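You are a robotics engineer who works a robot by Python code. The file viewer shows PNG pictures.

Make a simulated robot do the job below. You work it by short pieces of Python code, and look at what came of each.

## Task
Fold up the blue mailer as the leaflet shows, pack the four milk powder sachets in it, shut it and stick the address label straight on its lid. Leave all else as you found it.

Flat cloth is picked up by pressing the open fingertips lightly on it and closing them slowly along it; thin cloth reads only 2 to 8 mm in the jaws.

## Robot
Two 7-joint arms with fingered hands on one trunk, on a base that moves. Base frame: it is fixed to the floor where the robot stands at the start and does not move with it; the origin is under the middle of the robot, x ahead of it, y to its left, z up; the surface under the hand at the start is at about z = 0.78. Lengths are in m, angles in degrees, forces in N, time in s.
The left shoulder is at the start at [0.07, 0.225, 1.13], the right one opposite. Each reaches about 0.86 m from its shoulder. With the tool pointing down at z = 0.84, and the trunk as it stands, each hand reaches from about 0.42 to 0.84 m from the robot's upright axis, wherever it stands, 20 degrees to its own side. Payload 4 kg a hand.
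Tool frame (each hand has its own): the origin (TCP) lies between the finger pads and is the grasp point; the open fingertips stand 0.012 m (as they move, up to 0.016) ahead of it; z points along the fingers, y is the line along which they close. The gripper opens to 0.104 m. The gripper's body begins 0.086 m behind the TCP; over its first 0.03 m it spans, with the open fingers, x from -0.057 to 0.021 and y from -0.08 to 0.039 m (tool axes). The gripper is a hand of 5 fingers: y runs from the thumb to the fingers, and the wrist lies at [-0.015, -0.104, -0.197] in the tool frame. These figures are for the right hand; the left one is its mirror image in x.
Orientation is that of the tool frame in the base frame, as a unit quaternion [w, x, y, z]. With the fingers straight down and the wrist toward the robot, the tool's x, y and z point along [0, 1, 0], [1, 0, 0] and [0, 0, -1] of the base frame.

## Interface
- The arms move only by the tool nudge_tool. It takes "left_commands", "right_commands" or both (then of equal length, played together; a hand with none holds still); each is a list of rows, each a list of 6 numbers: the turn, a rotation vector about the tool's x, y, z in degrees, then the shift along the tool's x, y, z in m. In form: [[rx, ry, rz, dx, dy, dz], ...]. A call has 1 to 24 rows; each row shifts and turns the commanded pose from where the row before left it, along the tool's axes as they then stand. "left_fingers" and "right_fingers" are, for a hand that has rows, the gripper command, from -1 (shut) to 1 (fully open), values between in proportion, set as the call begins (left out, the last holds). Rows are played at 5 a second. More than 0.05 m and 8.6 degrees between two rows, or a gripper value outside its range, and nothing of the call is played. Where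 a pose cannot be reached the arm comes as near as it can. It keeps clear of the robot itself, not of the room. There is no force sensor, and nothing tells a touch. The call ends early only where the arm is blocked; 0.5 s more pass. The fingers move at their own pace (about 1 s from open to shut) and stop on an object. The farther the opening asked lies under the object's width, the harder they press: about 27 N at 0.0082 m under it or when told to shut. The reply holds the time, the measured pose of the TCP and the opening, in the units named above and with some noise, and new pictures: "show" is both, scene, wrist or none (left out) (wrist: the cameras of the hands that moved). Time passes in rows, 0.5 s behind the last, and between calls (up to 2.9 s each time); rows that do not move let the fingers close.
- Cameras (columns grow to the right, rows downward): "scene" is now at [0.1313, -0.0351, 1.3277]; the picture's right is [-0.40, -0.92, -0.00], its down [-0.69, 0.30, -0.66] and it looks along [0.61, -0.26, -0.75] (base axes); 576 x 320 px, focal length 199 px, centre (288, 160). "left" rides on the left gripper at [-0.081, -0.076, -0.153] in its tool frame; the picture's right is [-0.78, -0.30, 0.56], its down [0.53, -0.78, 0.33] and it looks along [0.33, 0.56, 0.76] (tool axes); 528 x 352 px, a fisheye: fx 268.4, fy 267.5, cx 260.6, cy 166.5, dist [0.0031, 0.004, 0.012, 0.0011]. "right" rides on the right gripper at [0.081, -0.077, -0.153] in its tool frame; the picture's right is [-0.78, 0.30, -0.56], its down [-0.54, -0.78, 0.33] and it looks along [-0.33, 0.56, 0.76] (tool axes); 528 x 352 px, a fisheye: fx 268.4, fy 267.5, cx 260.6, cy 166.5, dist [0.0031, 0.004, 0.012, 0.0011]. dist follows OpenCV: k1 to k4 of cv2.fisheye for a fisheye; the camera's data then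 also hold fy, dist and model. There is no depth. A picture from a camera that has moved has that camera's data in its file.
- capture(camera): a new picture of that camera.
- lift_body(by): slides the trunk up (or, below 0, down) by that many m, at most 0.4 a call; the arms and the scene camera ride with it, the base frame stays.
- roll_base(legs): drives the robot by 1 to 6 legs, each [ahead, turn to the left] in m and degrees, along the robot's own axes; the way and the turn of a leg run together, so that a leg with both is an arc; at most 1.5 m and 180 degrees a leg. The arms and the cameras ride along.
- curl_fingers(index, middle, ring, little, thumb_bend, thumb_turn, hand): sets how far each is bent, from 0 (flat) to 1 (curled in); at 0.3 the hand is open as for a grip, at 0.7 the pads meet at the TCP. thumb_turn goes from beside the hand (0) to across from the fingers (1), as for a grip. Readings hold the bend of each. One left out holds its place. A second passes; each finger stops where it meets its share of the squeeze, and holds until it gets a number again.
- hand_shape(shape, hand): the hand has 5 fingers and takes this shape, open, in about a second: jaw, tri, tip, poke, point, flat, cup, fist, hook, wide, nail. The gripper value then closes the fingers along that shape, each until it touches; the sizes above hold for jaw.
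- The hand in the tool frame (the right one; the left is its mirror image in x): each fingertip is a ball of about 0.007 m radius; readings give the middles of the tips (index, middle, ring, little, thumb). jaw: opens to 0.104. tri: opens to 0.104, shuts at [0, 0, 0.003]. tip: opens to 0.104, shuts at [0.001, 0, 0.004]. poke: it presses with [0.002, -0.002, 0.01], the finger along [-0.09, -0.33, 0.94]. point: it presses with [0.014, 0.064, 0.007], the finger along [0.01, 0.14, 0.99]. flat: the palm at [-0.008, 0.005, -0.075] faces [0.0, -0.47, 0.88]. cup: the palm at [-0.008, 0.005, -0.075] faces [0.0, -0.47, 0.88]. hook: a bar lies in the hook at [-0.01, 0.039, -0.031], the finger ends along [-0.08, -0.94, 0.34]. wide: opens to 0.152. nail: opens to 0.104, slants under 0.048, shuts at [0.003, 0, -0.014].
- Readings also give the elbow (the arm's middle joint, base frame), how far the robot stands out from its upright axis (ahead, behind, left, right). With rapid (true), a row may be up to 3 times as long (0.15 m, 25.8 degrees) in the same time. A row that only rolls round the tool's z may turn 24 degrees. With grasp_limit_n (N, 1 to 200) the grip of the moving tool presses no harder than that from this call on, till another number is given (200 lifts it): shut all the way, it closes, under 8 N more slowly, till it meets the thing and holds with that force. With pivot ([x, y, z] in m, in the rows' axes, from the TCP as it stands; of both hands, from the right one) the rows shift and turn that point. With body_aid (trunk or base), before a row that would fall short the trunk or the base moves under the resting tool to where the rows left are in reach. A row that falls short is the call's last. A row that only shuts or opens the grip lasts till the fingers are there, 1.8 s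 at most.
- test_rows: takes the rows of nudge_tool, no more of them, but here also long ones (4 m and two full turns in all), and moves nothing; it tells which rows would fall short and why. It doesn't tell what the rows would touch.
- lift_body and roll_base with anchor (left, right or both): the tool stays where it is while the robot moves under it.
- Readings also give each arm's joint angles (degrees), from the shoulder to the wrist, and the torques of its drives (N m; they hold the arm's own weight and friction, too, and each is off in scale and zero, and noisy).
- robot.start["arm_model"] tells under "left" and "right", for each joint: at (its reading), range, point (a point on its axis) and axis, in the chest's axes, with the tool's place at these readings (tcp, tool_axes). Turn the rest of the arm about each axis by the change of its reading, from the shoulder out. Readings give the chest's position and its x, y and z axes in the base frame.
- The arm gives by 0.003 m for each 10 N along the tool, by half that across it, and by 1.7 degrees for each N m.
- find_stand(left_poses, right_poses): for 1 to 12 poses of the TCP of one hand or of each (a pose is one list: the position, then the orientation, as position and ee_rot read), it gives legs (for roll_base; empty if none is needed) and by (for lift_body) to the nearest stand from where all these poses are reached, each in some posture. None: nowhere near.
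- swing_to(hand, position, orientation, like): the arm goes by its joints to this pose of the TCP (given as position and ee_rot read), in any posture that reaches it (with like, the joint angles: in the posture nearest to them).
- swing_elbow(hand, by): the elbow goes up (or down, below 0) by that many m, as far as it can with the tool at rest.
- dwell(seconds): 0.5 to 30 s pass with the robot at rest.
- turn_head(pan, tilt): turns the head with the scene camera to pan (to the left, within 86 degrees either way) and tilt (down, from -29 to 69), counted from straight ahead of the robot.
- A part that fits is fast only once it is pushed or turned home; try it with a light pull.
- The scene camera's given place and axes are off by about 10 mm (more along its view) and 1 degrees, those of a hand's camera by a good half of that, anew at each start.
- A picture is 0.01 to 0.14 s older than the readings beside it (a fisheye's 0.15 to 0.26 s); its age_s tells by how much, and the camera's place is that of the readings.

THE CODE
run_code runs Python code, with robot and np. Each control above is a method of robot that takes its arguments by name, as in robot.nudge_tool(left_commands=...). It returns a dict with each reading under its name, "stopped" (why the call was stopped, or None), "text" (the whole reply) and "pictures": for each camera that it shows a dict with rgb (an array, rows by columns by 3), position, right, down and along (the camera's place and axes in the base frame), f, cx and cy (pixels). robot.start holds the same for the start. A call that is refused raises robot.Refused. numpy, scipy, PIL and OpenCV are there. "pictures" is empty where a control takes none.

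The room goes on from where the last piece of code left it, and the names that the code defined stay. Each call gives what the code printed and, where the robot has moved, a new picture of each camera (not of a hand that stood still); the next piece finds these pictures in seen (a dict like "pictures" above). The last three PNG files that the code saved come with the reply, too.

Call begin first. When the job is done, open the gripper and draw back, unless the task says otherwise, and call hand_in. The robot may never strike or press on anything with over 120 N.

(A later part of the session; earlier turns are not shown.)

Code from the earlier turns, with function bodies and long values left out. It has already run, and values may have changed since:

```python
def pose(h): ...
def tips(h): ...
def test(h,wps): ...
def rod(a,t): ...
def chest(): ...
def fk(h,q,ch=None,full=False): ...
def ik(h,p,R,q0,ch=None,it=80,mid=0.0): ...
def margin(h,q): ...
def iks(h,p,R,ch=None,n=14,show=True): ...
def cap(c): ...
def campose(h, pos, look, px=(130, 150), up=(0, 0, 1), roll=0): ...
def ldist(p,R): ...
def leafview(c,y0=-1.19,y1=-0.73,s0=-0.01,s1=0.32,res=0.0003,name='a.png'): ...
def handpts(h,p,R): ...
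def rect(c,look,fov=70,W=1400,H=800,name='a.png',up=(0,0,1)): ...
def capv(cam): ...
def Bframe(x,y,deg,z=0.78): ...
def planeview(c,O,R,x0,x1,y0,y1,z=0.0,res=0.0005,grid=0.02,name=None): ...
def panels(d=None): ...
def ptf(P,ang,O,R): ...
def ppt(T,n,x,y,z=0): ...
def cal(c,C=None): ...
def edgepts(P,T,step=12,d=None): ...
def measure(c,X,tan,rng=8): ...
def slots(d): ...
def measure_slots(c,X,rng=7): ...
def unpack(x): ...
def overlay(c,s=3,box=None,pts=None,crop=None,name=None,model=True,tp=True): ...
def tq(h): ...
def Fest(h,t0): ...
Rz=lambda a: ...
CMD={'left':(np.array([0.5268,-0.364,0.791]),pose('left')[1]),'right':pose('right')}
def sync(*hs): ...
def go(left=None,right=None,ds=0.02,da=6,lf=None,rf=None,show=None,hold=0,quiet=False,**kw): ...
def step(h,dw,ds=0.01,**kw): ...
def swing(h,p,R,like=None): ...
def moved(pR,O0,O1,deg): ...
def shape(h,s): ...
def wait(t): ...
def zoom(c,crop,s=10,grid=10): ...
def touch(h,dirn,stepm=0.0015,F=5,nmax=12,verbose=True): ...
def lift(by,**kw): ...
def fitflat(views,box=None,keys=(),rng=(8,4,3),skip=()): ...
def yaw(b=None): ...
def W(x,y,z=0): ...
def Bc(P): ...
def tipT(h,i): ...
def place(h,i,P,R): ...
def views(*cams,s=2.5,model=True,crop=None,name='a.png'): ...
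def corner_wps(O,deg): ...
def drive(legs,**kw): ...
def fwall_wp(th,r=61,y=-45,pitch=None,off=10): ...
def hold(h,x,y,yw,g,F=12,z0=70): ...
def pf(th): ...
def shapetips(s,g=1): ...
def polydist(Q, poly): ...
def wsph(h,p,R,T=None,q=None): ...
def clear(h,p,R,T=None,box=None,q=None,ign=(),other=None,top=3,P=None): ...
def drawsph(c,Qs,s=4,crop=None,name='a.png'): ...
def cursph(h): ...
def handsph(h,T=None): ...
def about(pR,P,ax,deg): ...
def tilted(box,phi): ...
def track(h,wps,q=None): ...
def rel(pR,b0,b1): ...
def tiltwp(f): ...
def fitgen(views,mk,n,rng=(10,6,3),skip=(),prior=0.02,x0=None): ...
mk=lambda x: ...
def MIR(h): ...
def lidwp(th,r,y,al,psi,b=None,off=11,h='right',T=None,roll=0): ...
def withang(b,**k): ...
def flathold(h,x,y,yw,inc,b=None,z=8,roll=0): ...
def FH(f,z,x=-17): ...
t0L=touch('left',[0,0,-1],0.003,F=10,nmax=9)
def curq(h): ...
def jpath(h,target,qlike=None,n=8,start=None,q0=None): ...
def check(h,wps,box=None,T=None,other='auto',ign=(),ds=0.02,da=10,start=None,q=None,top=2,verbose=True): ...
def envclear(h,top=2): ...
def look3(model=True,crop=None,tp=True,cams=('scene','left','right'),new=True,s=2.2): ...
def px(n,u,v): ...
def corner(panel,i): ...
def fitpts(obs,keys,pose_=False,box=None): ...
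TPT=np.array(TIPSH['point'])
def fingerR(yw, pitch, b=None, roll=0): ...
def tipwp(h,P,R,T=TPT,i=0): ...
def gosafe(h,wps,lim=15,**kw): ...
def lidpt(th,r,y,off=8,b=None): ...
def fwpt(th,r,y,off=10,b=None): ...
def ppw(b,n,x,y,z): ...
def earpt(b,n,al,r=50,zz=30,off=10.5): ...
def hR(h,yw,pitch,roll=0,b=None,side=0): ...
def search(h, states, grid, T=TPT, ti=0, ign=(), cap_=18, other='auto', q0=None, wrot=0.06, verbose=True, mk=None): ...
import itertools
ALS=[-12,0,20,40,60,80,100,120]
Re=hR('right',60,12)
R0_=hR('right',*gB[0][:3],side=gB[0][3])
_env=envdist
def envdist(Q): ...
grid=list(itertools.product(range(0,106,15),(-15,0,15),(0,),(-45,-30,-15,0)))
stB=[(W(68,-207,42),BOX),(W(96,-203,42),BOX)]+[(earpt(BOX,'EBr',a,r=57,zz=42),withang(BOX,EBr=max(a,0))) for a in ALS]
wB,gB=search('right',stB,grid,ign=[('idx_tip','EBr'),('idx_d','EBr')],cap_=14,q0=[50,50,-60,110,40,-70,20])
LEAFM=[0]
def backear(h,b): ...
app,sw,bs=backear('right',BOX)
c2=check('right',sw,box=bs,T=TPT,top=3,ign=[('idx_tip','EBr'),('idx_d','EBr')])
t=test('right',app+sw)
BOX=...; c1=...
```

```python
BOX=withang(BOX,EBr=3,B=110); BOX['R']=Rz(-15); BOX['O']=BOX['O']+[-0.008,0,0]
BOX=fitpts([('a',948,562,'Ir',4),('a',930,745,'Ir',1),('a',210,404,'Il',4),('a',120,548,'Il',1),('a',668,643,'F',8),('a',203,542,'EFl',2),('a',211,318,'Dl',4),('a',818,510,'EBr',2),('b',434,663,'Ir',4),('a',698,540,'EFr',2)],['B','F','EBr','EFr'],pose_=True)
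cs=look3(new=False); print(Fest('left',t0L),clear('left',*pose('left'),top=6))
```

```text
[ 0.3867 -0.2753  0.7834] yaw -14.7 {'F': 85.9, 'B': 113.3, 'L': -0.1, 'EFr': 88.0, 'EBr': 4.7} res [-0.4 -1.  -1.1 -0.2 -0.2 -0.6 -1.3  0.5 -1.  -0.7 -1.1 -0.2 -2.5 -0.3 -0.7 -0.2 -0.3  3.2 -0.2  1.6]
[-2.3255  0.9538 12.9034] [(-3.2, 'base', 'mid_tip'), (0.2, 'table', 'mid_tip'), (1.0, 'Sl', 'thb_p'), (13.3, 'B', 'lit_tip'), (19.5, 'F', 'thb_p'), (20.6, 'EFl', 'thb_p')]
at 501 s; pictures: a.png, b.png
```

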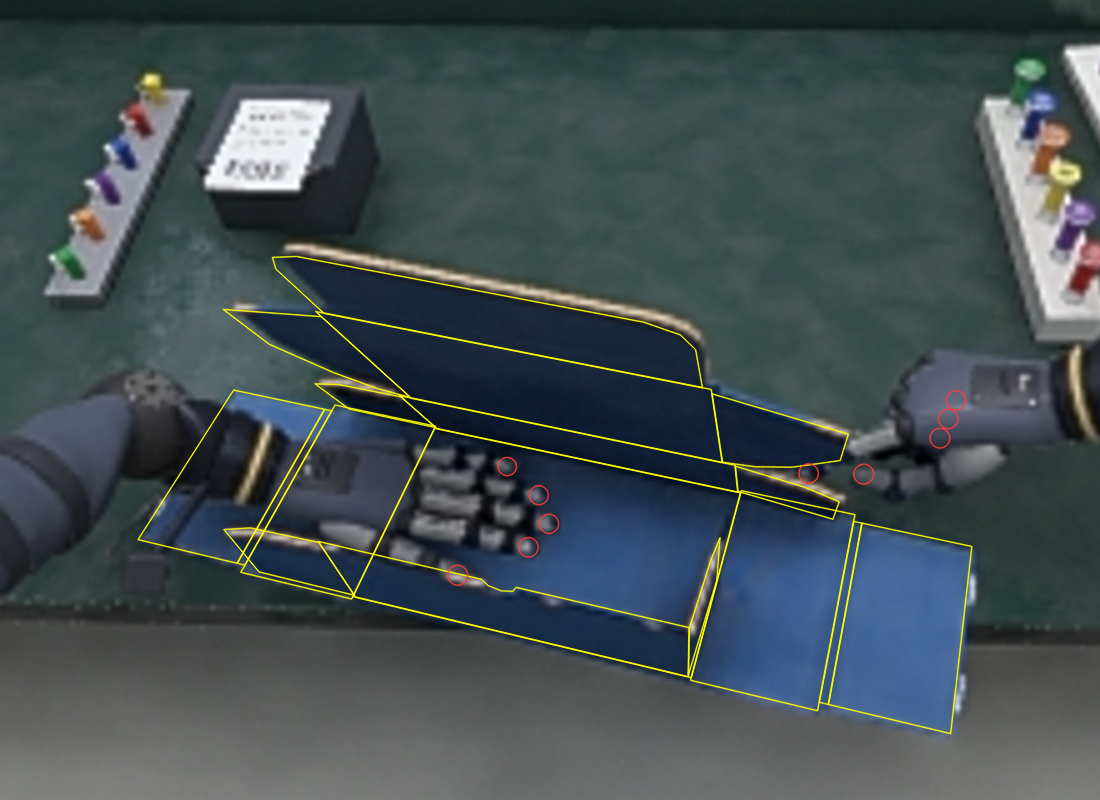

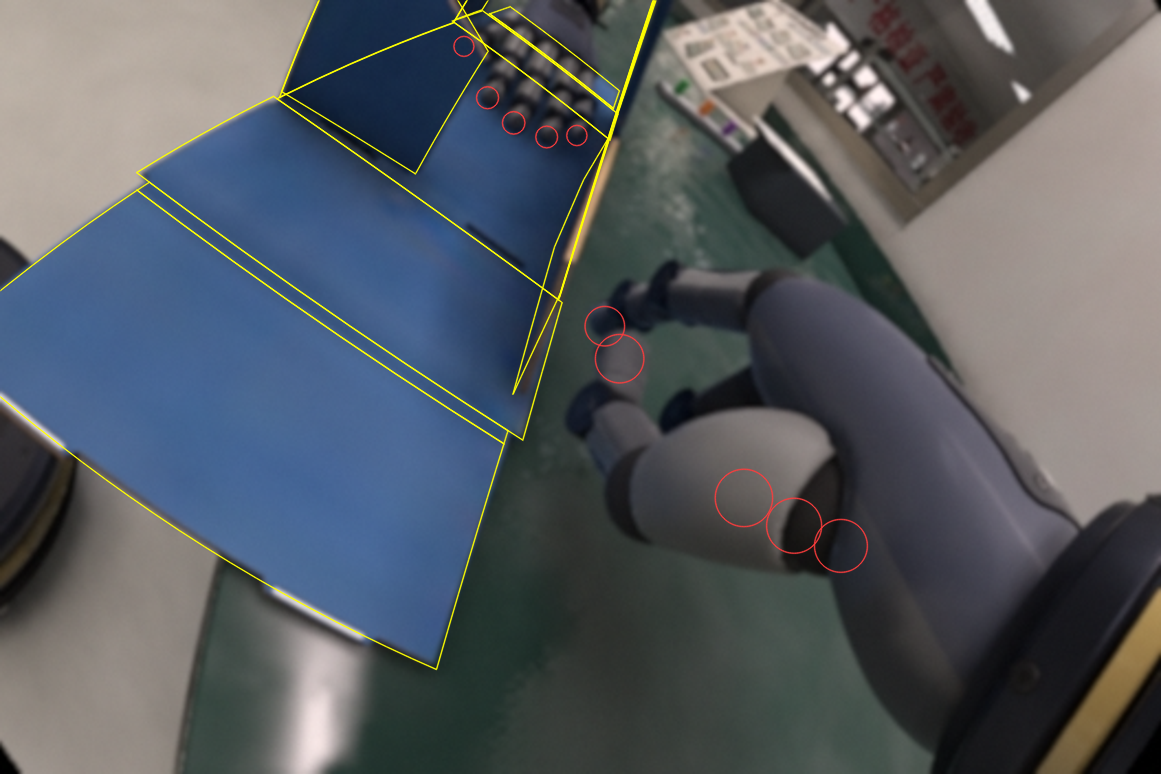

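```python
BOX=withang(BOX,B=111.5,L=0,EBr=2,F=87,EFr=88)
Rp=hR('right',40,40)
wps=[tipwp('right',W(115,-205,45),hR('right',85,0)),tipwp('right',W(100,-235,75),hR('right',75,-5)),tipwp('right',W(10,-250,150),hR('right',50,5)),tipwp('right',lidpt(111,165,-200,50),hR('right',45,25)),tipwp('right',lidpt(111,170,-60,28),Rp)]
print(Bc(tips('right')[0])); c1=check('right',wps,T=TPT,top=3); t=test('right',wps); print(t)
```

```text
[  83.  -165.4   30.9]
0 [(16.0, 'EBr', 'idx_tip'), (28.9, 'Sr', 'idx_tip'), (30.7, 'table', 'idx_tip')] marg 46  [ 54.  50. -67.  83.  96. -56. -50.]
1 [(49.2, 'EBr', 'idx_tip'), (50.9, 'table', 'idx_tip'), (56.8, 'Sr', 'idx_tip')] marg 47  [ 54.  57. -64.  97.  85. -58. -29.]
2 [(55.8, 'EBr', 'idx_tip'), (55.9, 'Dr', 'idx_tip'), (79.4, 'Ir', 'idx_tip')] marg 7  [ 39.  80. -56. 137.  54. -46.  29.]
3 [(40.2, 'Dr', 'idx_d'), (88.5, 'EFr', 'idx_tip'), (95.2, 'L', 'idx_tip')] marg 1  [ 12.  72. -55. 143. -10. -40.  68.]
4 [(19.0, 'L', 'idx_tip'), (24.8, 'Dr', 'idx_d'), (34.8, 'T', 'idx_p')] marg 2  [ 10.  34. -56. 129. -32. -48.  59.]
every row is in reach
right fingertips at the last pose, as now bent (base frame): [[0.36, -0.331, 0.932], [0.289, -0.391, 0.932], [0.291, -0.406, 0.934], [0.293, -0.419, 0.938], [0.32, -0.345, 0.933]]
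at 501 s; pictures: scene
```

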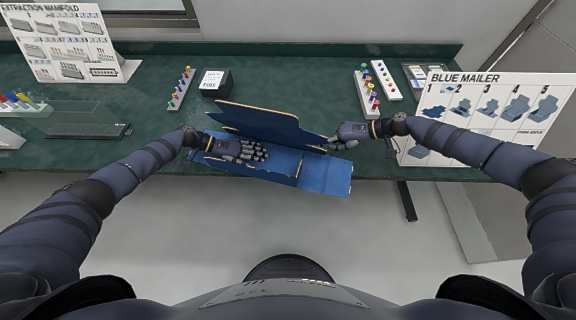

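```python
Rp=hR('right',50,35)
wps=[tipwp('right',W(115,-205,45),hR('right',85,0)),tipwp('right',W(100,-235,70),hR('right',80,-3)),tipwp('right',W(10,-240,125),hR('right',72,10)),tipwp('right',lidpt(111,150,-180,42),hR('right',62,25)),tipwp('right',lidpt(111,165,-50,30),Rp)]
c1=check('right',wps,T=TPT,top=3); t=test('right',wps); print(t.split('\n')[0])
if c1>5 and 'every' in t and gosafe('right',wps,ds=0.02):
    go(right=[tipwp('right',lidpt(t,165,-50),Rp) for t in (110,100,90,82,75)],ds=0.01,hold=2)
    go(right=[tipwp('right',lidpt(t,165,-50),Rp) for t in (90,100,110)]+[tipwp('right',lidpt(110,165,-60,25),Rp)],ds=0.012,hold=1)
    BOX=withang(BOX,B=89); cs=look3(cams=('scene','right'))
```

```text
0 [(16.0, 'EBr', 'idx_tip'), (28.9, 'Sr', 'idx_tip'), (30.7, 'table', 'idx_tip')] marg 46  [ 54.  50. -67.  83.  96. -56. -50.]
1 [(48.8, 'EBr', 'idx_tip'), (49.2, 'table', 'idx_tip'), (55.4, 'Sr', 'idx_tip')] marg 51  [ 52.  56. -62.  93.  90. -59. -38.]
2 [(49.7, 'EBr', 'idx_tip'), (50.4, 'Dr', 'idx_d'), (72.6, 'Ir', 'idx_tip')] marg 22  [ 34.  76. -52. 122.  88. -36. -24.]
3 [(26.1, 'Dr', 'idx_d'), (67.7, 'EFr', 'idx_tip'), (73.9, 'L', 'idx_tip')] marg 14  [ 12.  69. -45. 130.  36. -21.  20.]
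4 [(6.9, 'Dr', 'lit_p'), (19.5, 'L', 'idx_d'), (32.5, 'T', 'mid_p')] marg 12  [  5.  30. -42. 128.  -1. -41.  28.]
every row is in reach
right [ 0.4397 -0.5662  0.8282] err [ 1.4  0.1 -0.5] marg 48 [(41, 'table', 'idx_tip'), (56, 'leaflet', 'wrist'), (123, 'rack', 'lit_d')]
right [ 0.4115 -0.5903  0.8556] err [ 0.8  0.2 -1.4] marg 45 [(65, 'table', 'idx_tip'), (78, 'leaflet', 'palm'), (136, 'rack', 'lit_p')]
right [ 0.3152 -0.5685  0.8973] err [ 1.   0.9 -0.6] marg 22 [(120, 'table', 'idx_tip'), (159, 'leaflet', 'palm'), (242, 'rack', 'lit_p')]
right [ 0.2965 -0.4959  0.8812] err [-0.6  0.7 -1.1] marg 14 [(120, 'table', 'idx_tip'), (210, 'leaflet', 'palm'), (286, 'rack', 'lit_p')]
right [ 0.3301 -0.3611  0.8928] err [0.  1.1 1.7] marg 16 [(136, 'table', 'thb_d'), (271, 'leaflet', 'arm'), (347, 'rack', 'lit_p')]
right at [ 0.4485 -0.3924  0.9071] err mm [ 0.3  0.8 -2.2] deg 0.1 w 0.0959 marg 33
right at [ 0.3356 -0.3724  0.894 ] err mm [ 1.1  1.3 -0.4] deg 0.0 w 0.0959 marg 15
at 516 s; pictures: scene, right, left, a.png, b.png
```

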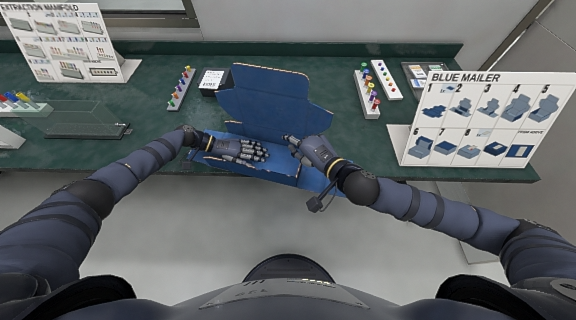

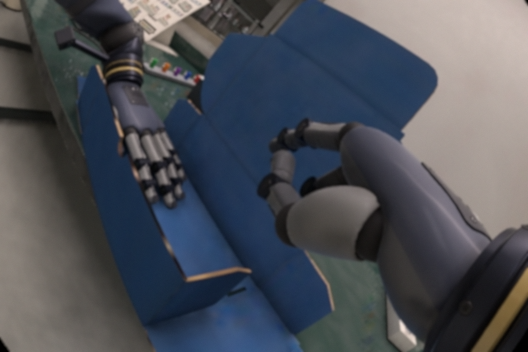

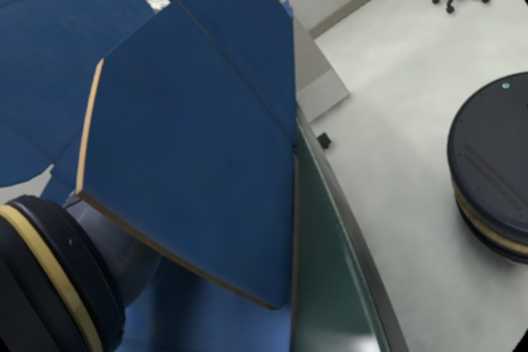

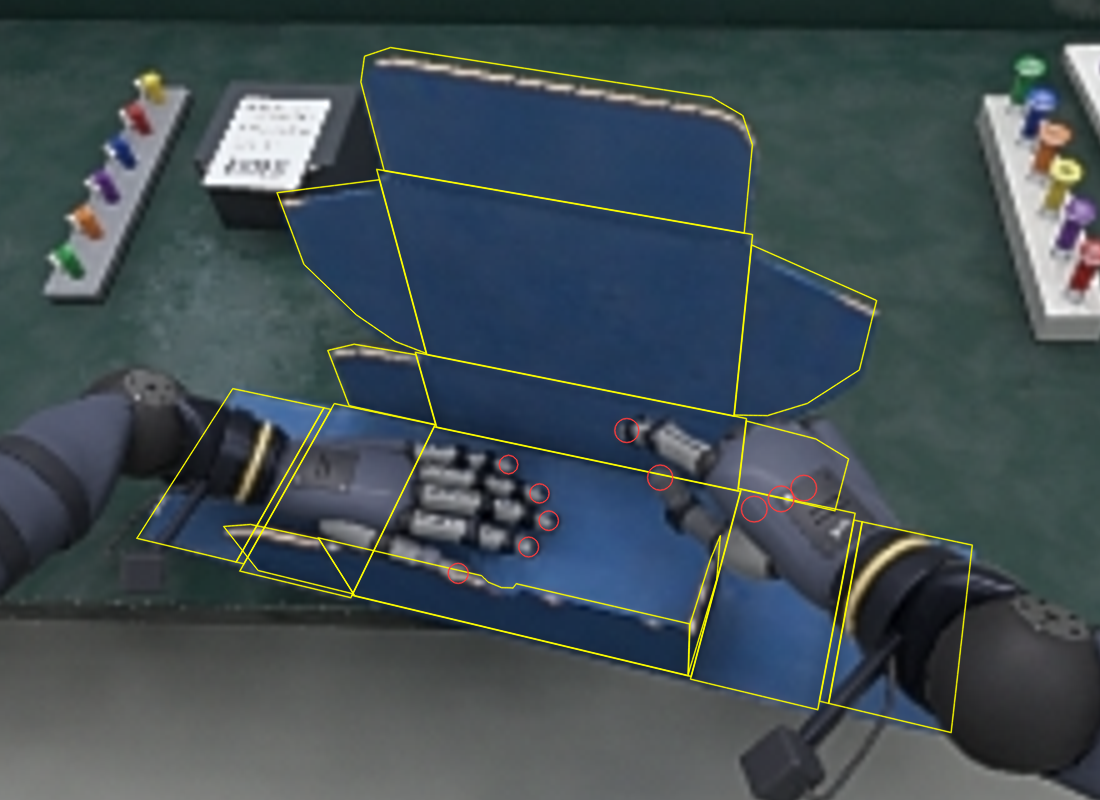

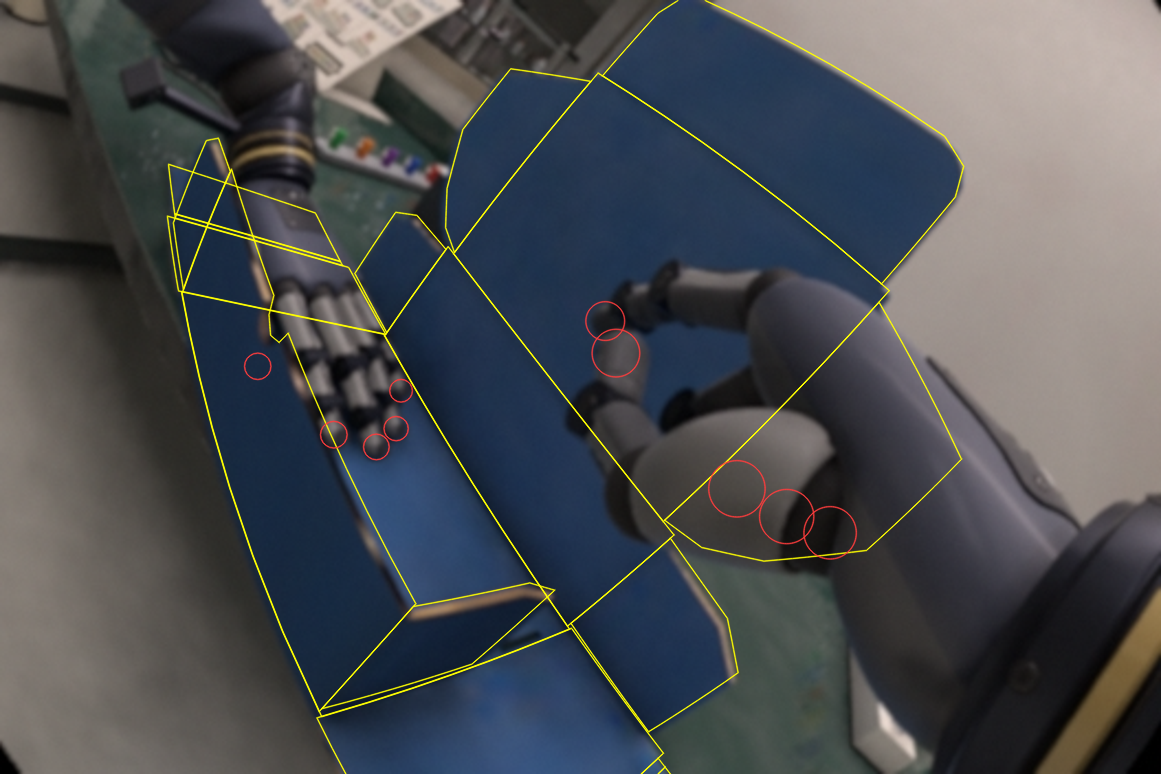

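```python
BOX=withang(BOX,B=90.3)
gosafe('right',[tipwp('right',W(-10,-190,150),hR('right',65,20)),tipwp('right',W(10,-240,110),hR('right',75,5))],ds=0.02)
p=CMD['left'][0].copy()
wps=[(p+[0,0,0.03],None),(p+[0,0.0,0.13],None),(W(-10,70,170),hR('left',45,0)),(W(-10,10,150),hR('left',0,0))]
check('left',wps[1:],top=2,start=(wps[0][0],CMD['left'][1])); print(test('left',wps+[(W(5,0,12),hR('left',0,0))]))
```

```text
right [ 0.3039 -0.5113  0.9132] err [ 1.7 -0.5  0.9] marg 12 [(147, 'table', 'idx_tip'), (208, 'leaflet', 'palm'), (281, 'rack', 'lit_p')]
right [ 0.317  -0.5711  0.8872] err [-0.  -0.  -1.1] marg 25 [(105, 'table', 'idx_tip'), (152, 'leaflet', 'palm'), (236, 'rack', 'lit_p')]
0 [(18.3, 'L', 'lit_tip'), (18.7, 'B', 'lit_tip')] marg 40  [ 40.  41. -42.  80. 107. -75. -78.]
1 [(-7.5, 'L', 'rng_tip'), (2.5, 'T', 'lit_d')] marg 36  [ 55.  48. -54. 108.  77. -69. -10.]
2 [(-8.5, 'L', 'idx_d'), (5.5, 'T', 'lit_d')] marg 24  [ 62.  39. -71. 120.  39. -82.  60.]
every row is in reach
left fingertips at the last pose, as now bent (base frame): [[0.48, -0.314, 0.806], [0.496, -0.294, 0.802], [0.494, -0.271, 0.807], [0.478, -0.245, 0.821], [0.436, -0.332, 0.828]]
at 519 s; pictures: scene, right
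```

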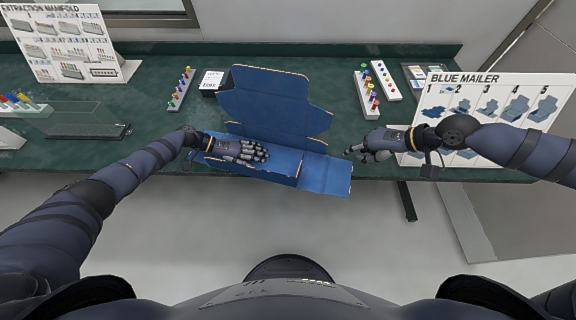

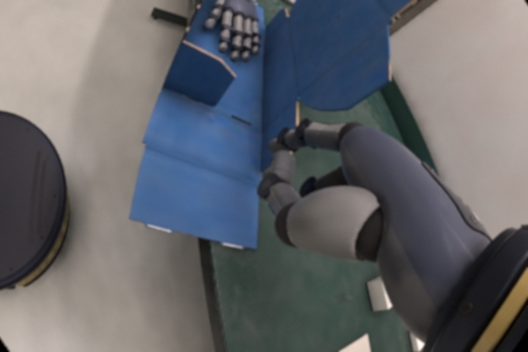

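```python
ex=BOX['R'][:,0]; ey=BOX['R'][:,1]
go(left=[(p+[0,0,0.03]-ex*0.004,None),(p+[0,0,0.12]-ex*0.012,None),(p+[0,0,0.21]-ex*0.04,None)],ds=0.015,hold=1); 
shape('left','jaw'); go(left=[None],lf=0.4,hold=4,quiet=True); sync('left')
RbL=hR('left',0,0)
wps=[(W(-20,60,150),hR('left',45,0)),(W(-5,0,130),RbL),(W(0,-5,30),RbL)]
if check('left',wps,top=2)>5:
    go(left=wps,ds=0.02,hold=1)
    if np.linalg.norm(pose('left')[0]-CMD['left'][0])>0.002: sync('left')
    cs=look3(cams=('scene','left','right'))
```

```text
left at [ 0.3567 -0.1694  0.9345] err mm [ 0.5 -0.4  0.2] deg 0.2 w 0.0003 marg 41
0 [(25.6, 'L', 'lit_tip'), (37.7, 'T', 'lit_p')] marg 33  [ 62.  51. -66. 111.  78. -60.  -6.]
1 [(10.7, 'L', 'mid_p'), (38.4, 'T', 'rng_p')] marg 25  [ 62.  37. -75. 118.  37. -81.  62.]
2 [(6.2, 'B', 'mid_p'), (6.9, 'L', 'mid_p')] marg 27  [ 52.  34. -79. 109.  24. -70.  63.]
left at [ 0.3846 -0.2786  0.813 ] err mm [-0.8  1.5 -0.4] deg 0.4 w 0.0741 marg 34
at 531 s; pictures: scene, left, a.png, b.png, c.png
```

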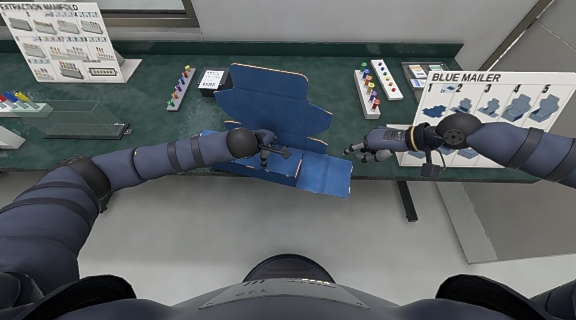

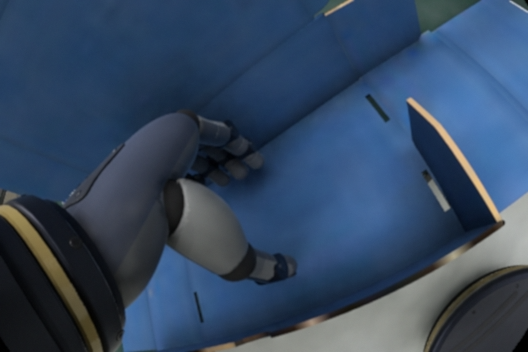

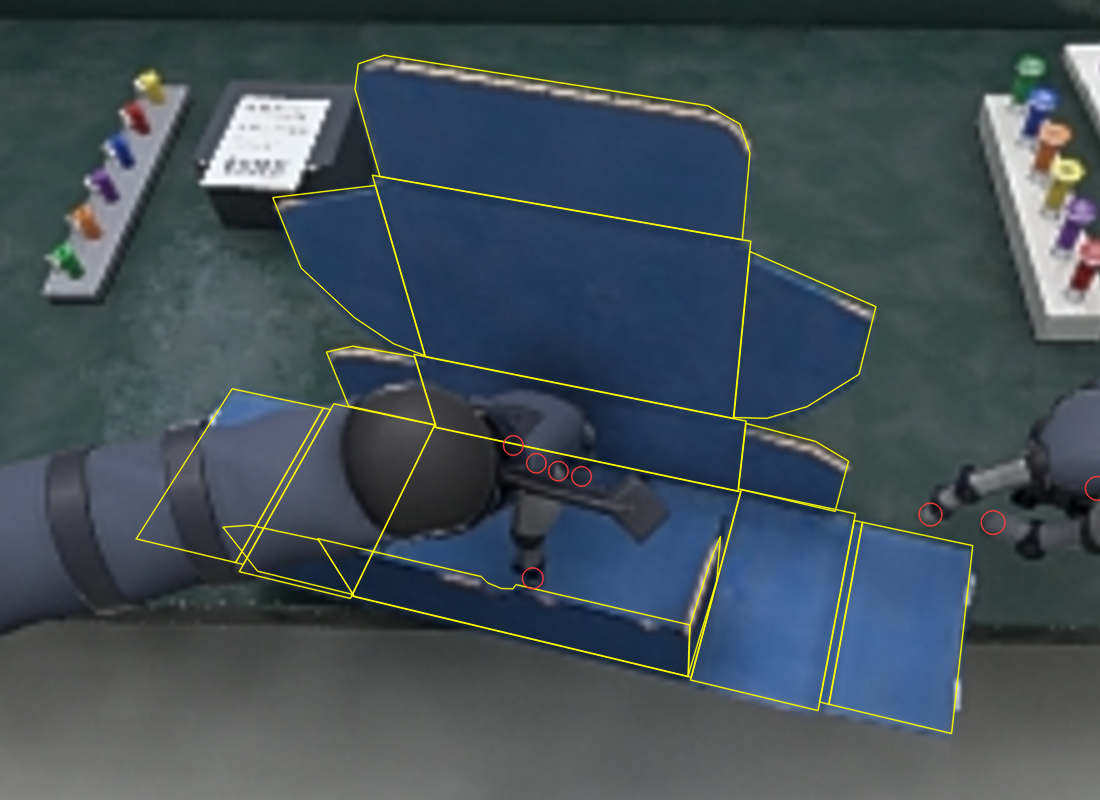

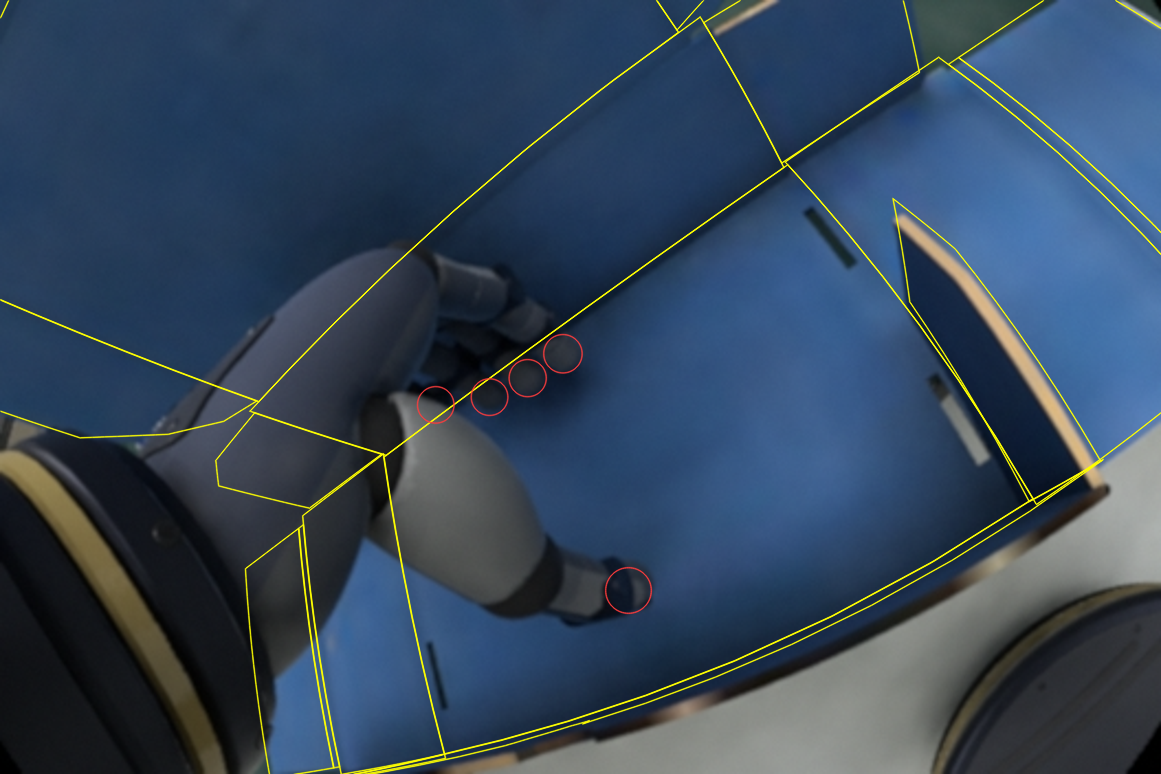

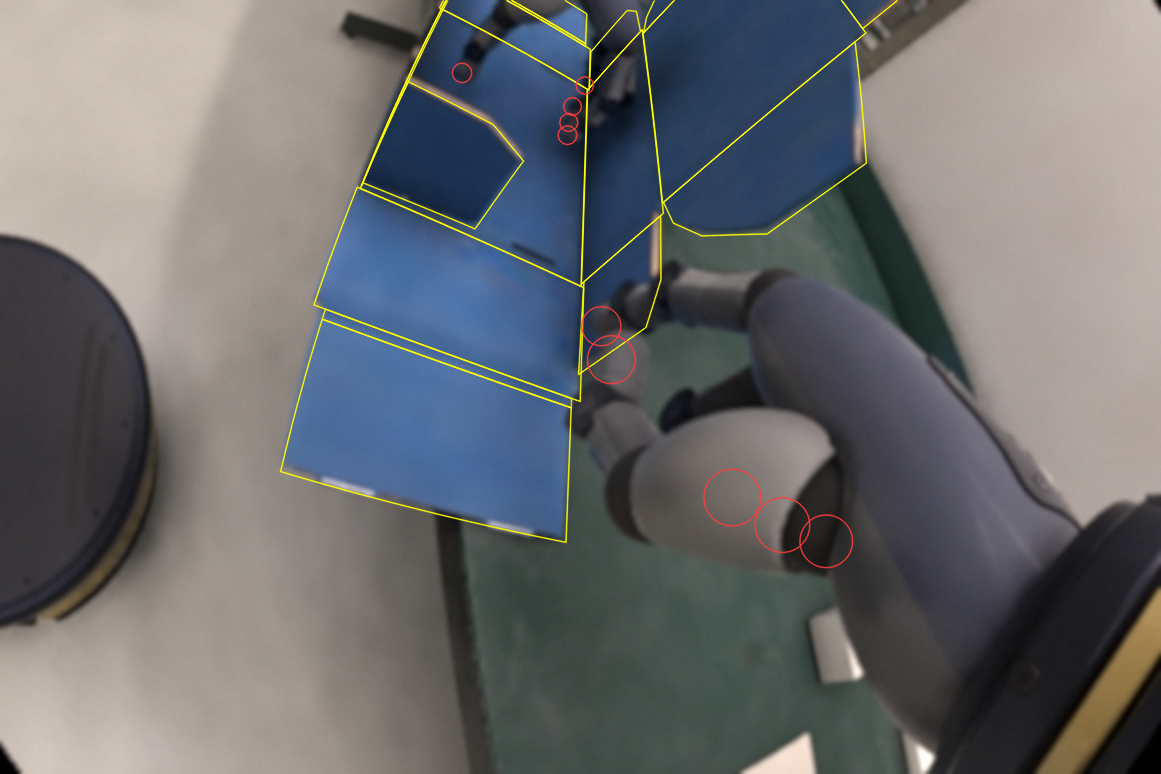

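```python
BOX=withang(BOX,B=91,F=85.5)
go(left=[(W(0,-5,17),RbL)],lf=1,hold=5); t0L=tq('left')
go(left=[(W(7,-5,15),RbL)],ds=0.003,hold=1)
touch('left',[0,0,-1],0.003,F=13,nmax=6); print(Bc(tips('left')))
cs=look3(cams=('scene','left','right'))
```

```text
left at [ 0.3853 -0.279   0.8004] err mm [-0.1  1.1  0. ] deg 0.4 w 0.0979 marg 36
left at [ 0.3926 -0.281   0.7985] err mm [0.4 0.9 0.1] deg 0.3 w 0.098 marg 38
  [ 0.3933 -0.2804  0.7966] lag 1.2 [-0.3  0.6  0.8] tipz [0.7936 0.7924 0.7967 0.8168 0.7954]
  [ 0.3907 -0.2796  0.7942] lag 1.8 [-0.7  1.2  4.2] tipz [0.7915 0.7903 0.7946 0.8146 0.7926]
  [ 0.3914 -0.2805  0.7932] lag 3.8 [0.5 0.2 5.8] tipz [0.791  0.7905 0.7941 0.8142 0.7911]
  [ 0.3923 -0.2801  0.7933] lag 6.9 [0.  0.5 9.4] tipz [0.7915 0.7923 0.7947 0.8146 0.7908]
  [ 0.393  -0.2809  0.7926] lag 9.2 [ 0.2  1.4 14.5] tipz [0.7912 0.79   0.7944 0.8144 0.7897]
[[ 65.3 -10.2   7.8]
 [ 65.9   6.3   6.6]
 [ 67.9  24.   11. ]
 [ 64.4  39.   31. ]
 [-52.8  -3.5   6.3]]
at 535 s; pictures: scene, left, a.png, b.png, c.png
```

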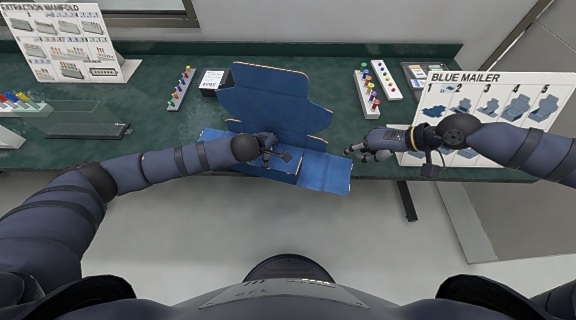

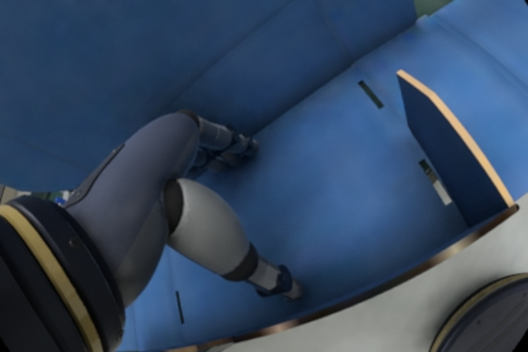

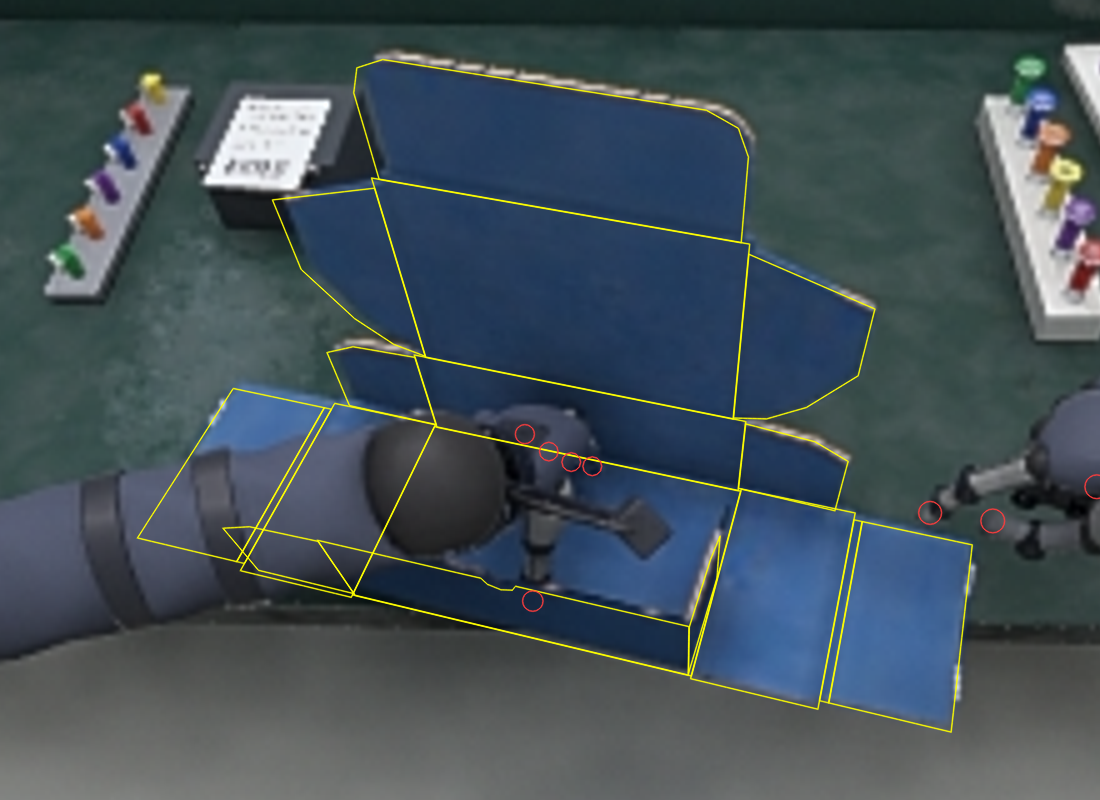

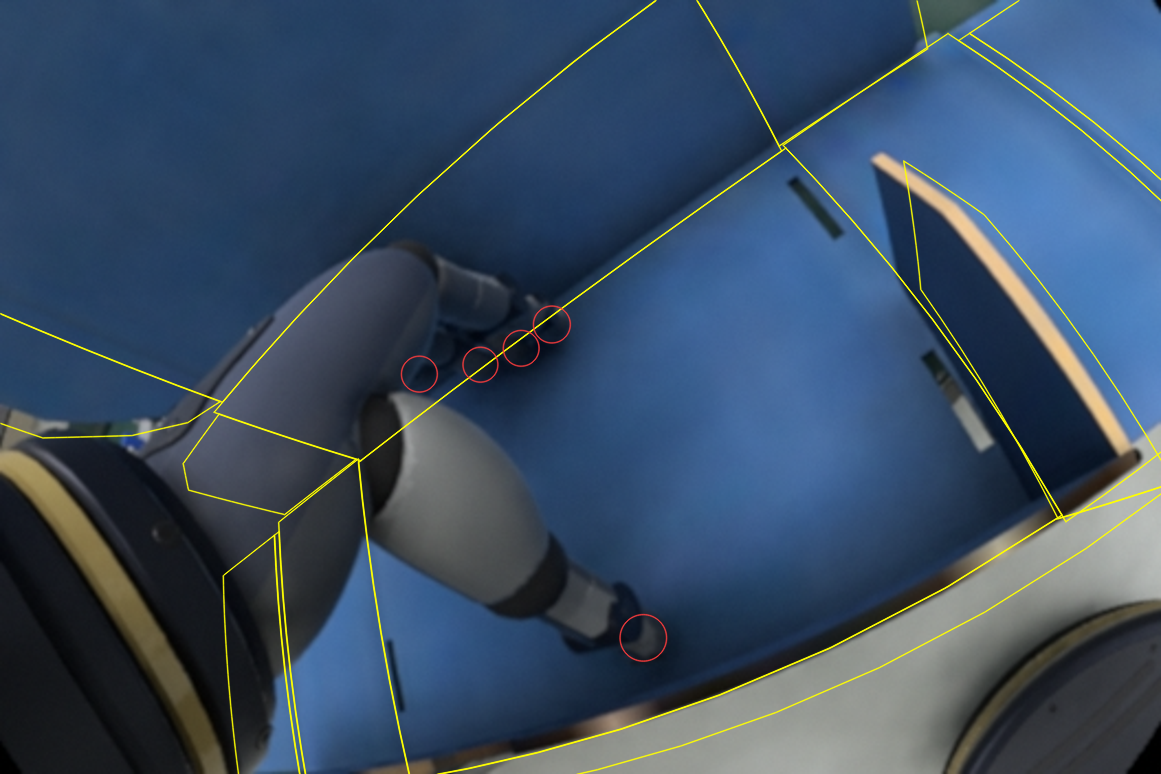

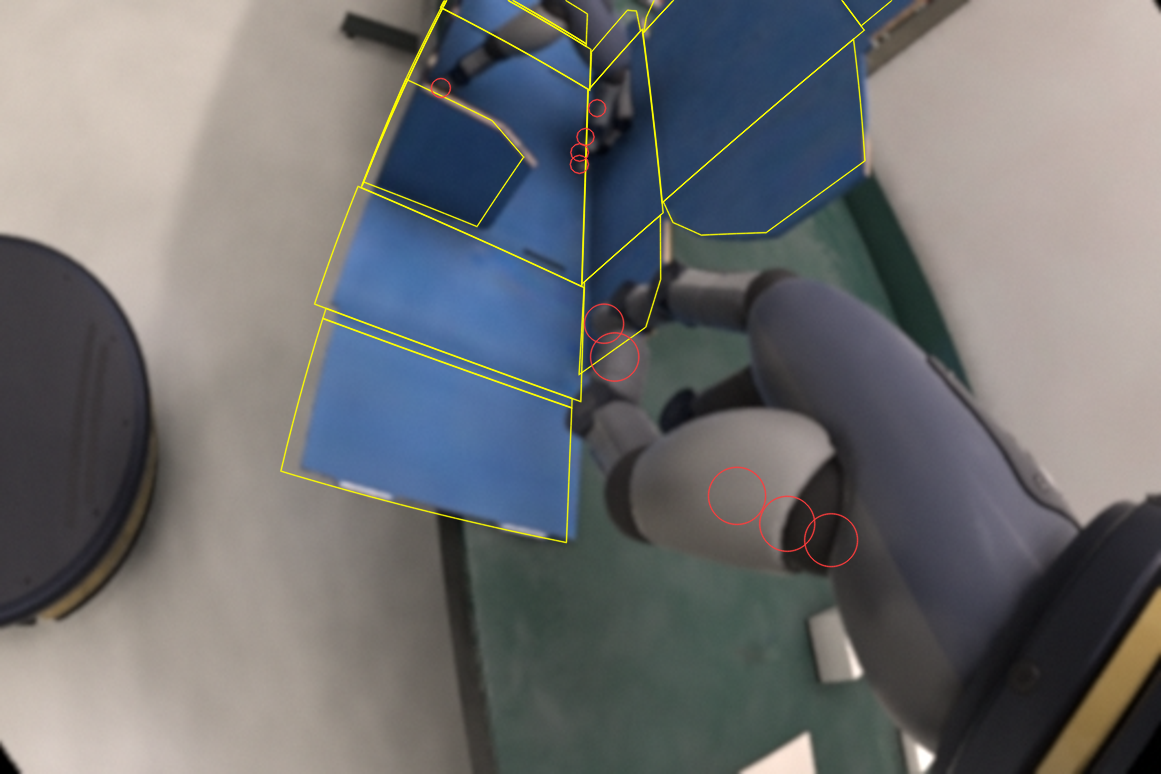

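```python
BOX=fitpts([('c',301,468,'Ir',1),('c',577,539,'Ir',4),('c',333,302,'Sr',1),('a',975,541,'Ir',4),('a',953,726,'Ir',1),('a',238,384,'Il',4),('b',935,32,'Sr',2),('b',818,208,'base',(40,-114.3)),('b',958,400,'base',(-40,-114.3))],[],pose_=True)
def backear(h,b):
    n='EB'+h[0]; s=-1 if h=='right' else 1; Wb=lambda x,y,z:b['O']+b['R']@np.array([x,y,z])/1000
    app=[tipwp(h,Wb(20,s*215,60),hR(h,85,0,b=b)),tipwp(h,Wb(68,s*213,30),hR(h,95,-5,b=b)),tipwp(h,Wb(101,s*208,24),hR(h,100,-5,b=b))]
    K=[(-12,58,22,100,0),(0,58,22,100,4),(20,58,22,98,6),(40,56,22,92,10),(60,54,24,85,16),(80,52,26,80,20),(100,52,28,80,24),(113,52,28,80,25),(125,52,28,80,26)]
    sw=[tipwp(h,earpt(b,n,a,r=r,zz=zz),hR(h,yw,pt,b=b)) for a,r,zz,yw,pt in K]
    return app,sw,[withang(b,**{n:max(0,k[0])}) for k in K]
app,sw,bs=backear('right',BOX)
c1=check('right',app,T=TPT,top=3); c2=check('right',sw,box=bs,T=TPT,top=3,ign=[('idx_tip','EBr'),('idx_d','EBr')]); t=test('right',app+sw); print(t.split('\n')[0])
if min(c1,c2)>2 and 'every' in t:
    if gosafe('right',app+sw[:4],ds=0.01,lim=20):
        BOX=withang(BOX,EBr=38); cs=look3(cams=('scene','left','right'))
```

```text
[ 0.3926 -0.275   0.7834] yaw -14.6 {'F': 85.5, 'B': 91.0, 'L': 0.0, 'EFr': 88.0, 'EBr': 2.0} res [-3.1  1.7 -1.3  0.9 -3.4  2.1 -1.1 -0.6 -0.9 -0.6 -0.7 -0.  -0.2 -0.1 -1.6  1.4 -0.9 -0.8]
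0 [(50.9, 'EBr', 'idx_d'), (52.5, 'Ir', 'idx_tip'), (52.7, 'Mr', 'idx_tip')] marg 29  [ 59.  62. -79. 106.  93. -46. -36.]
1 [(13.1, 'EBr', 'idx_d'), (22.5, 'Ir', 'idx_tip'), (22.6, 'Mr', 'idx_tip')] marg 42  [ 55.  49. -68.  86.  94. -62. -54.]
2 [(12.1, 'EBr', 'idx_d'), (19.9, 'table', 'idx_tip'), (20.9, 'Sr', 'idx_tip')] marg 46  [ 56.  42. -64.  73.  95. -69. -65.]
0 [(15.0, 'EBr', 'idx_p'), (18.3, 'table', 'idx_tip'), (22.5, 'Sr', 'idx_tip')] marg 54  [ 64.  41. -81.  70. 110. -58. -70.]
1 [(3.7, 'EBr', 'idx_p'), (16.1, 'Sr', 'idx_tip'), (18.1, 'table', 'idx_tip')] marg 55  [ 57.  42. -71.  72. 108. -60. -72.]
2 [(6.5, 'EBr', 'idx_p'), (14.3, 'Sr', 'idx_tip'), (17.7, 'table', 'idx_tip')] marg 58  [ 51.  45. -66.  79. 105. -57. -68.]
3 [(9.8, 'EBr', 'idx_p'), (14.0, 'Sr', 'idx_tip'), (17.4, 'table', 'idx_tip')] marg 57  [ 43.  48. -61.  87. 102. -50. -62.]
4 [(14.6, 'EBr', 'idx_p'), (15.8, 'Sr', 'idx_tip'), (19.2, 'table', 'idx_tip')] marg 50  [ 34.  50. -56.  94. 100. -40. -57.]
5 [(17.6, 'Sr', 'idx_tip'), (18.3, 'EBr', 'idx_p'), (21.0, 'table', 'idx_tip')] marg 46  [ 29.  50. -54.  98.  95. -33. -52.]
6 [(19.6, 'Sr', 'idx_tip'), (19.6, 'base', 'idx_tip'), (20.9, 'EBr', 'idx_p')] marg 48  [ 25.  46. -50.  96.  97. -32. -57.]
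7 [(19.6, 'base', 'idx_tip'), (20.1, 'EBr', 'idx_p'), (22.4, 'Sr', 'idx_tip')] marg 49  [ 24.  43. -48.  95.  95. -33. -57.]
8 [(18.4, 'EBr', 'idx_p'), (19.6, 'base', 'idx_tip'), (20.2, 'EFr', 'thb_tip')] marg 50  [ 23.  40. -45.  94.  94. -34. -58.]
every row is in reach
right [ 0.3502 -0.5506  0.8431] err [ 0.   1.  -0.6] marg 38 [(55, 'table', 'idx_tip'), (131, 'leaflet', 'palm'), (208, 'rack', 'lit_p')]
right [ 0.4077 -0.5623  0.8173] err [-0.6 -0.4 -1.8] marg 56 [(25, 'table', 'idx_tip'), (74, 'leaflet', 'wrist'), (149, 'rack', 'palm')]
right [ 0.4481 -0.5664  0.8123] err [ 1.1 -1.5 -0.8] marg 52 [(19, 'table', 'idx_tip'), (44, 'leaflet', 'wrist'), (113, 'rack', 'palm')]
right [ 0.454  -0.5308  0.8058] err [ 0.5 -0.6 -0.3] marg 50 [(18, 'table', 'idx_tip'), (56, 'leaflet', 'arm'), (116, 'rack', 'palm')]
right [ 0.4414 -0.5306  0.802 ] err [ 0.2 -0.2  0.5] marg 47 [(19, 'table', 'idx_tip'), (46, 'leaflet', 'wrist'), (118, 'rack', 'palm')]
right [ 0.4188 -0.5268  0.799 ] err [-0.4 -1.4  0. ] marg 46 [(18, 'table', 'idx_tip'), (53, 'leaflet', 'wrist'), (136, 'rack', 'palm')]
right [ 0.3983 -0.5138  0.7941] err [ 0.9 -1.3 -0.3] marg 47 [(18, 'table', 'idx_tip'), (70, 'leaflet', 'wrist'), (159, 'rack', 'palm')]
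at 545 s; pictures: scene, right, left, a.png, b.png, c.png
```

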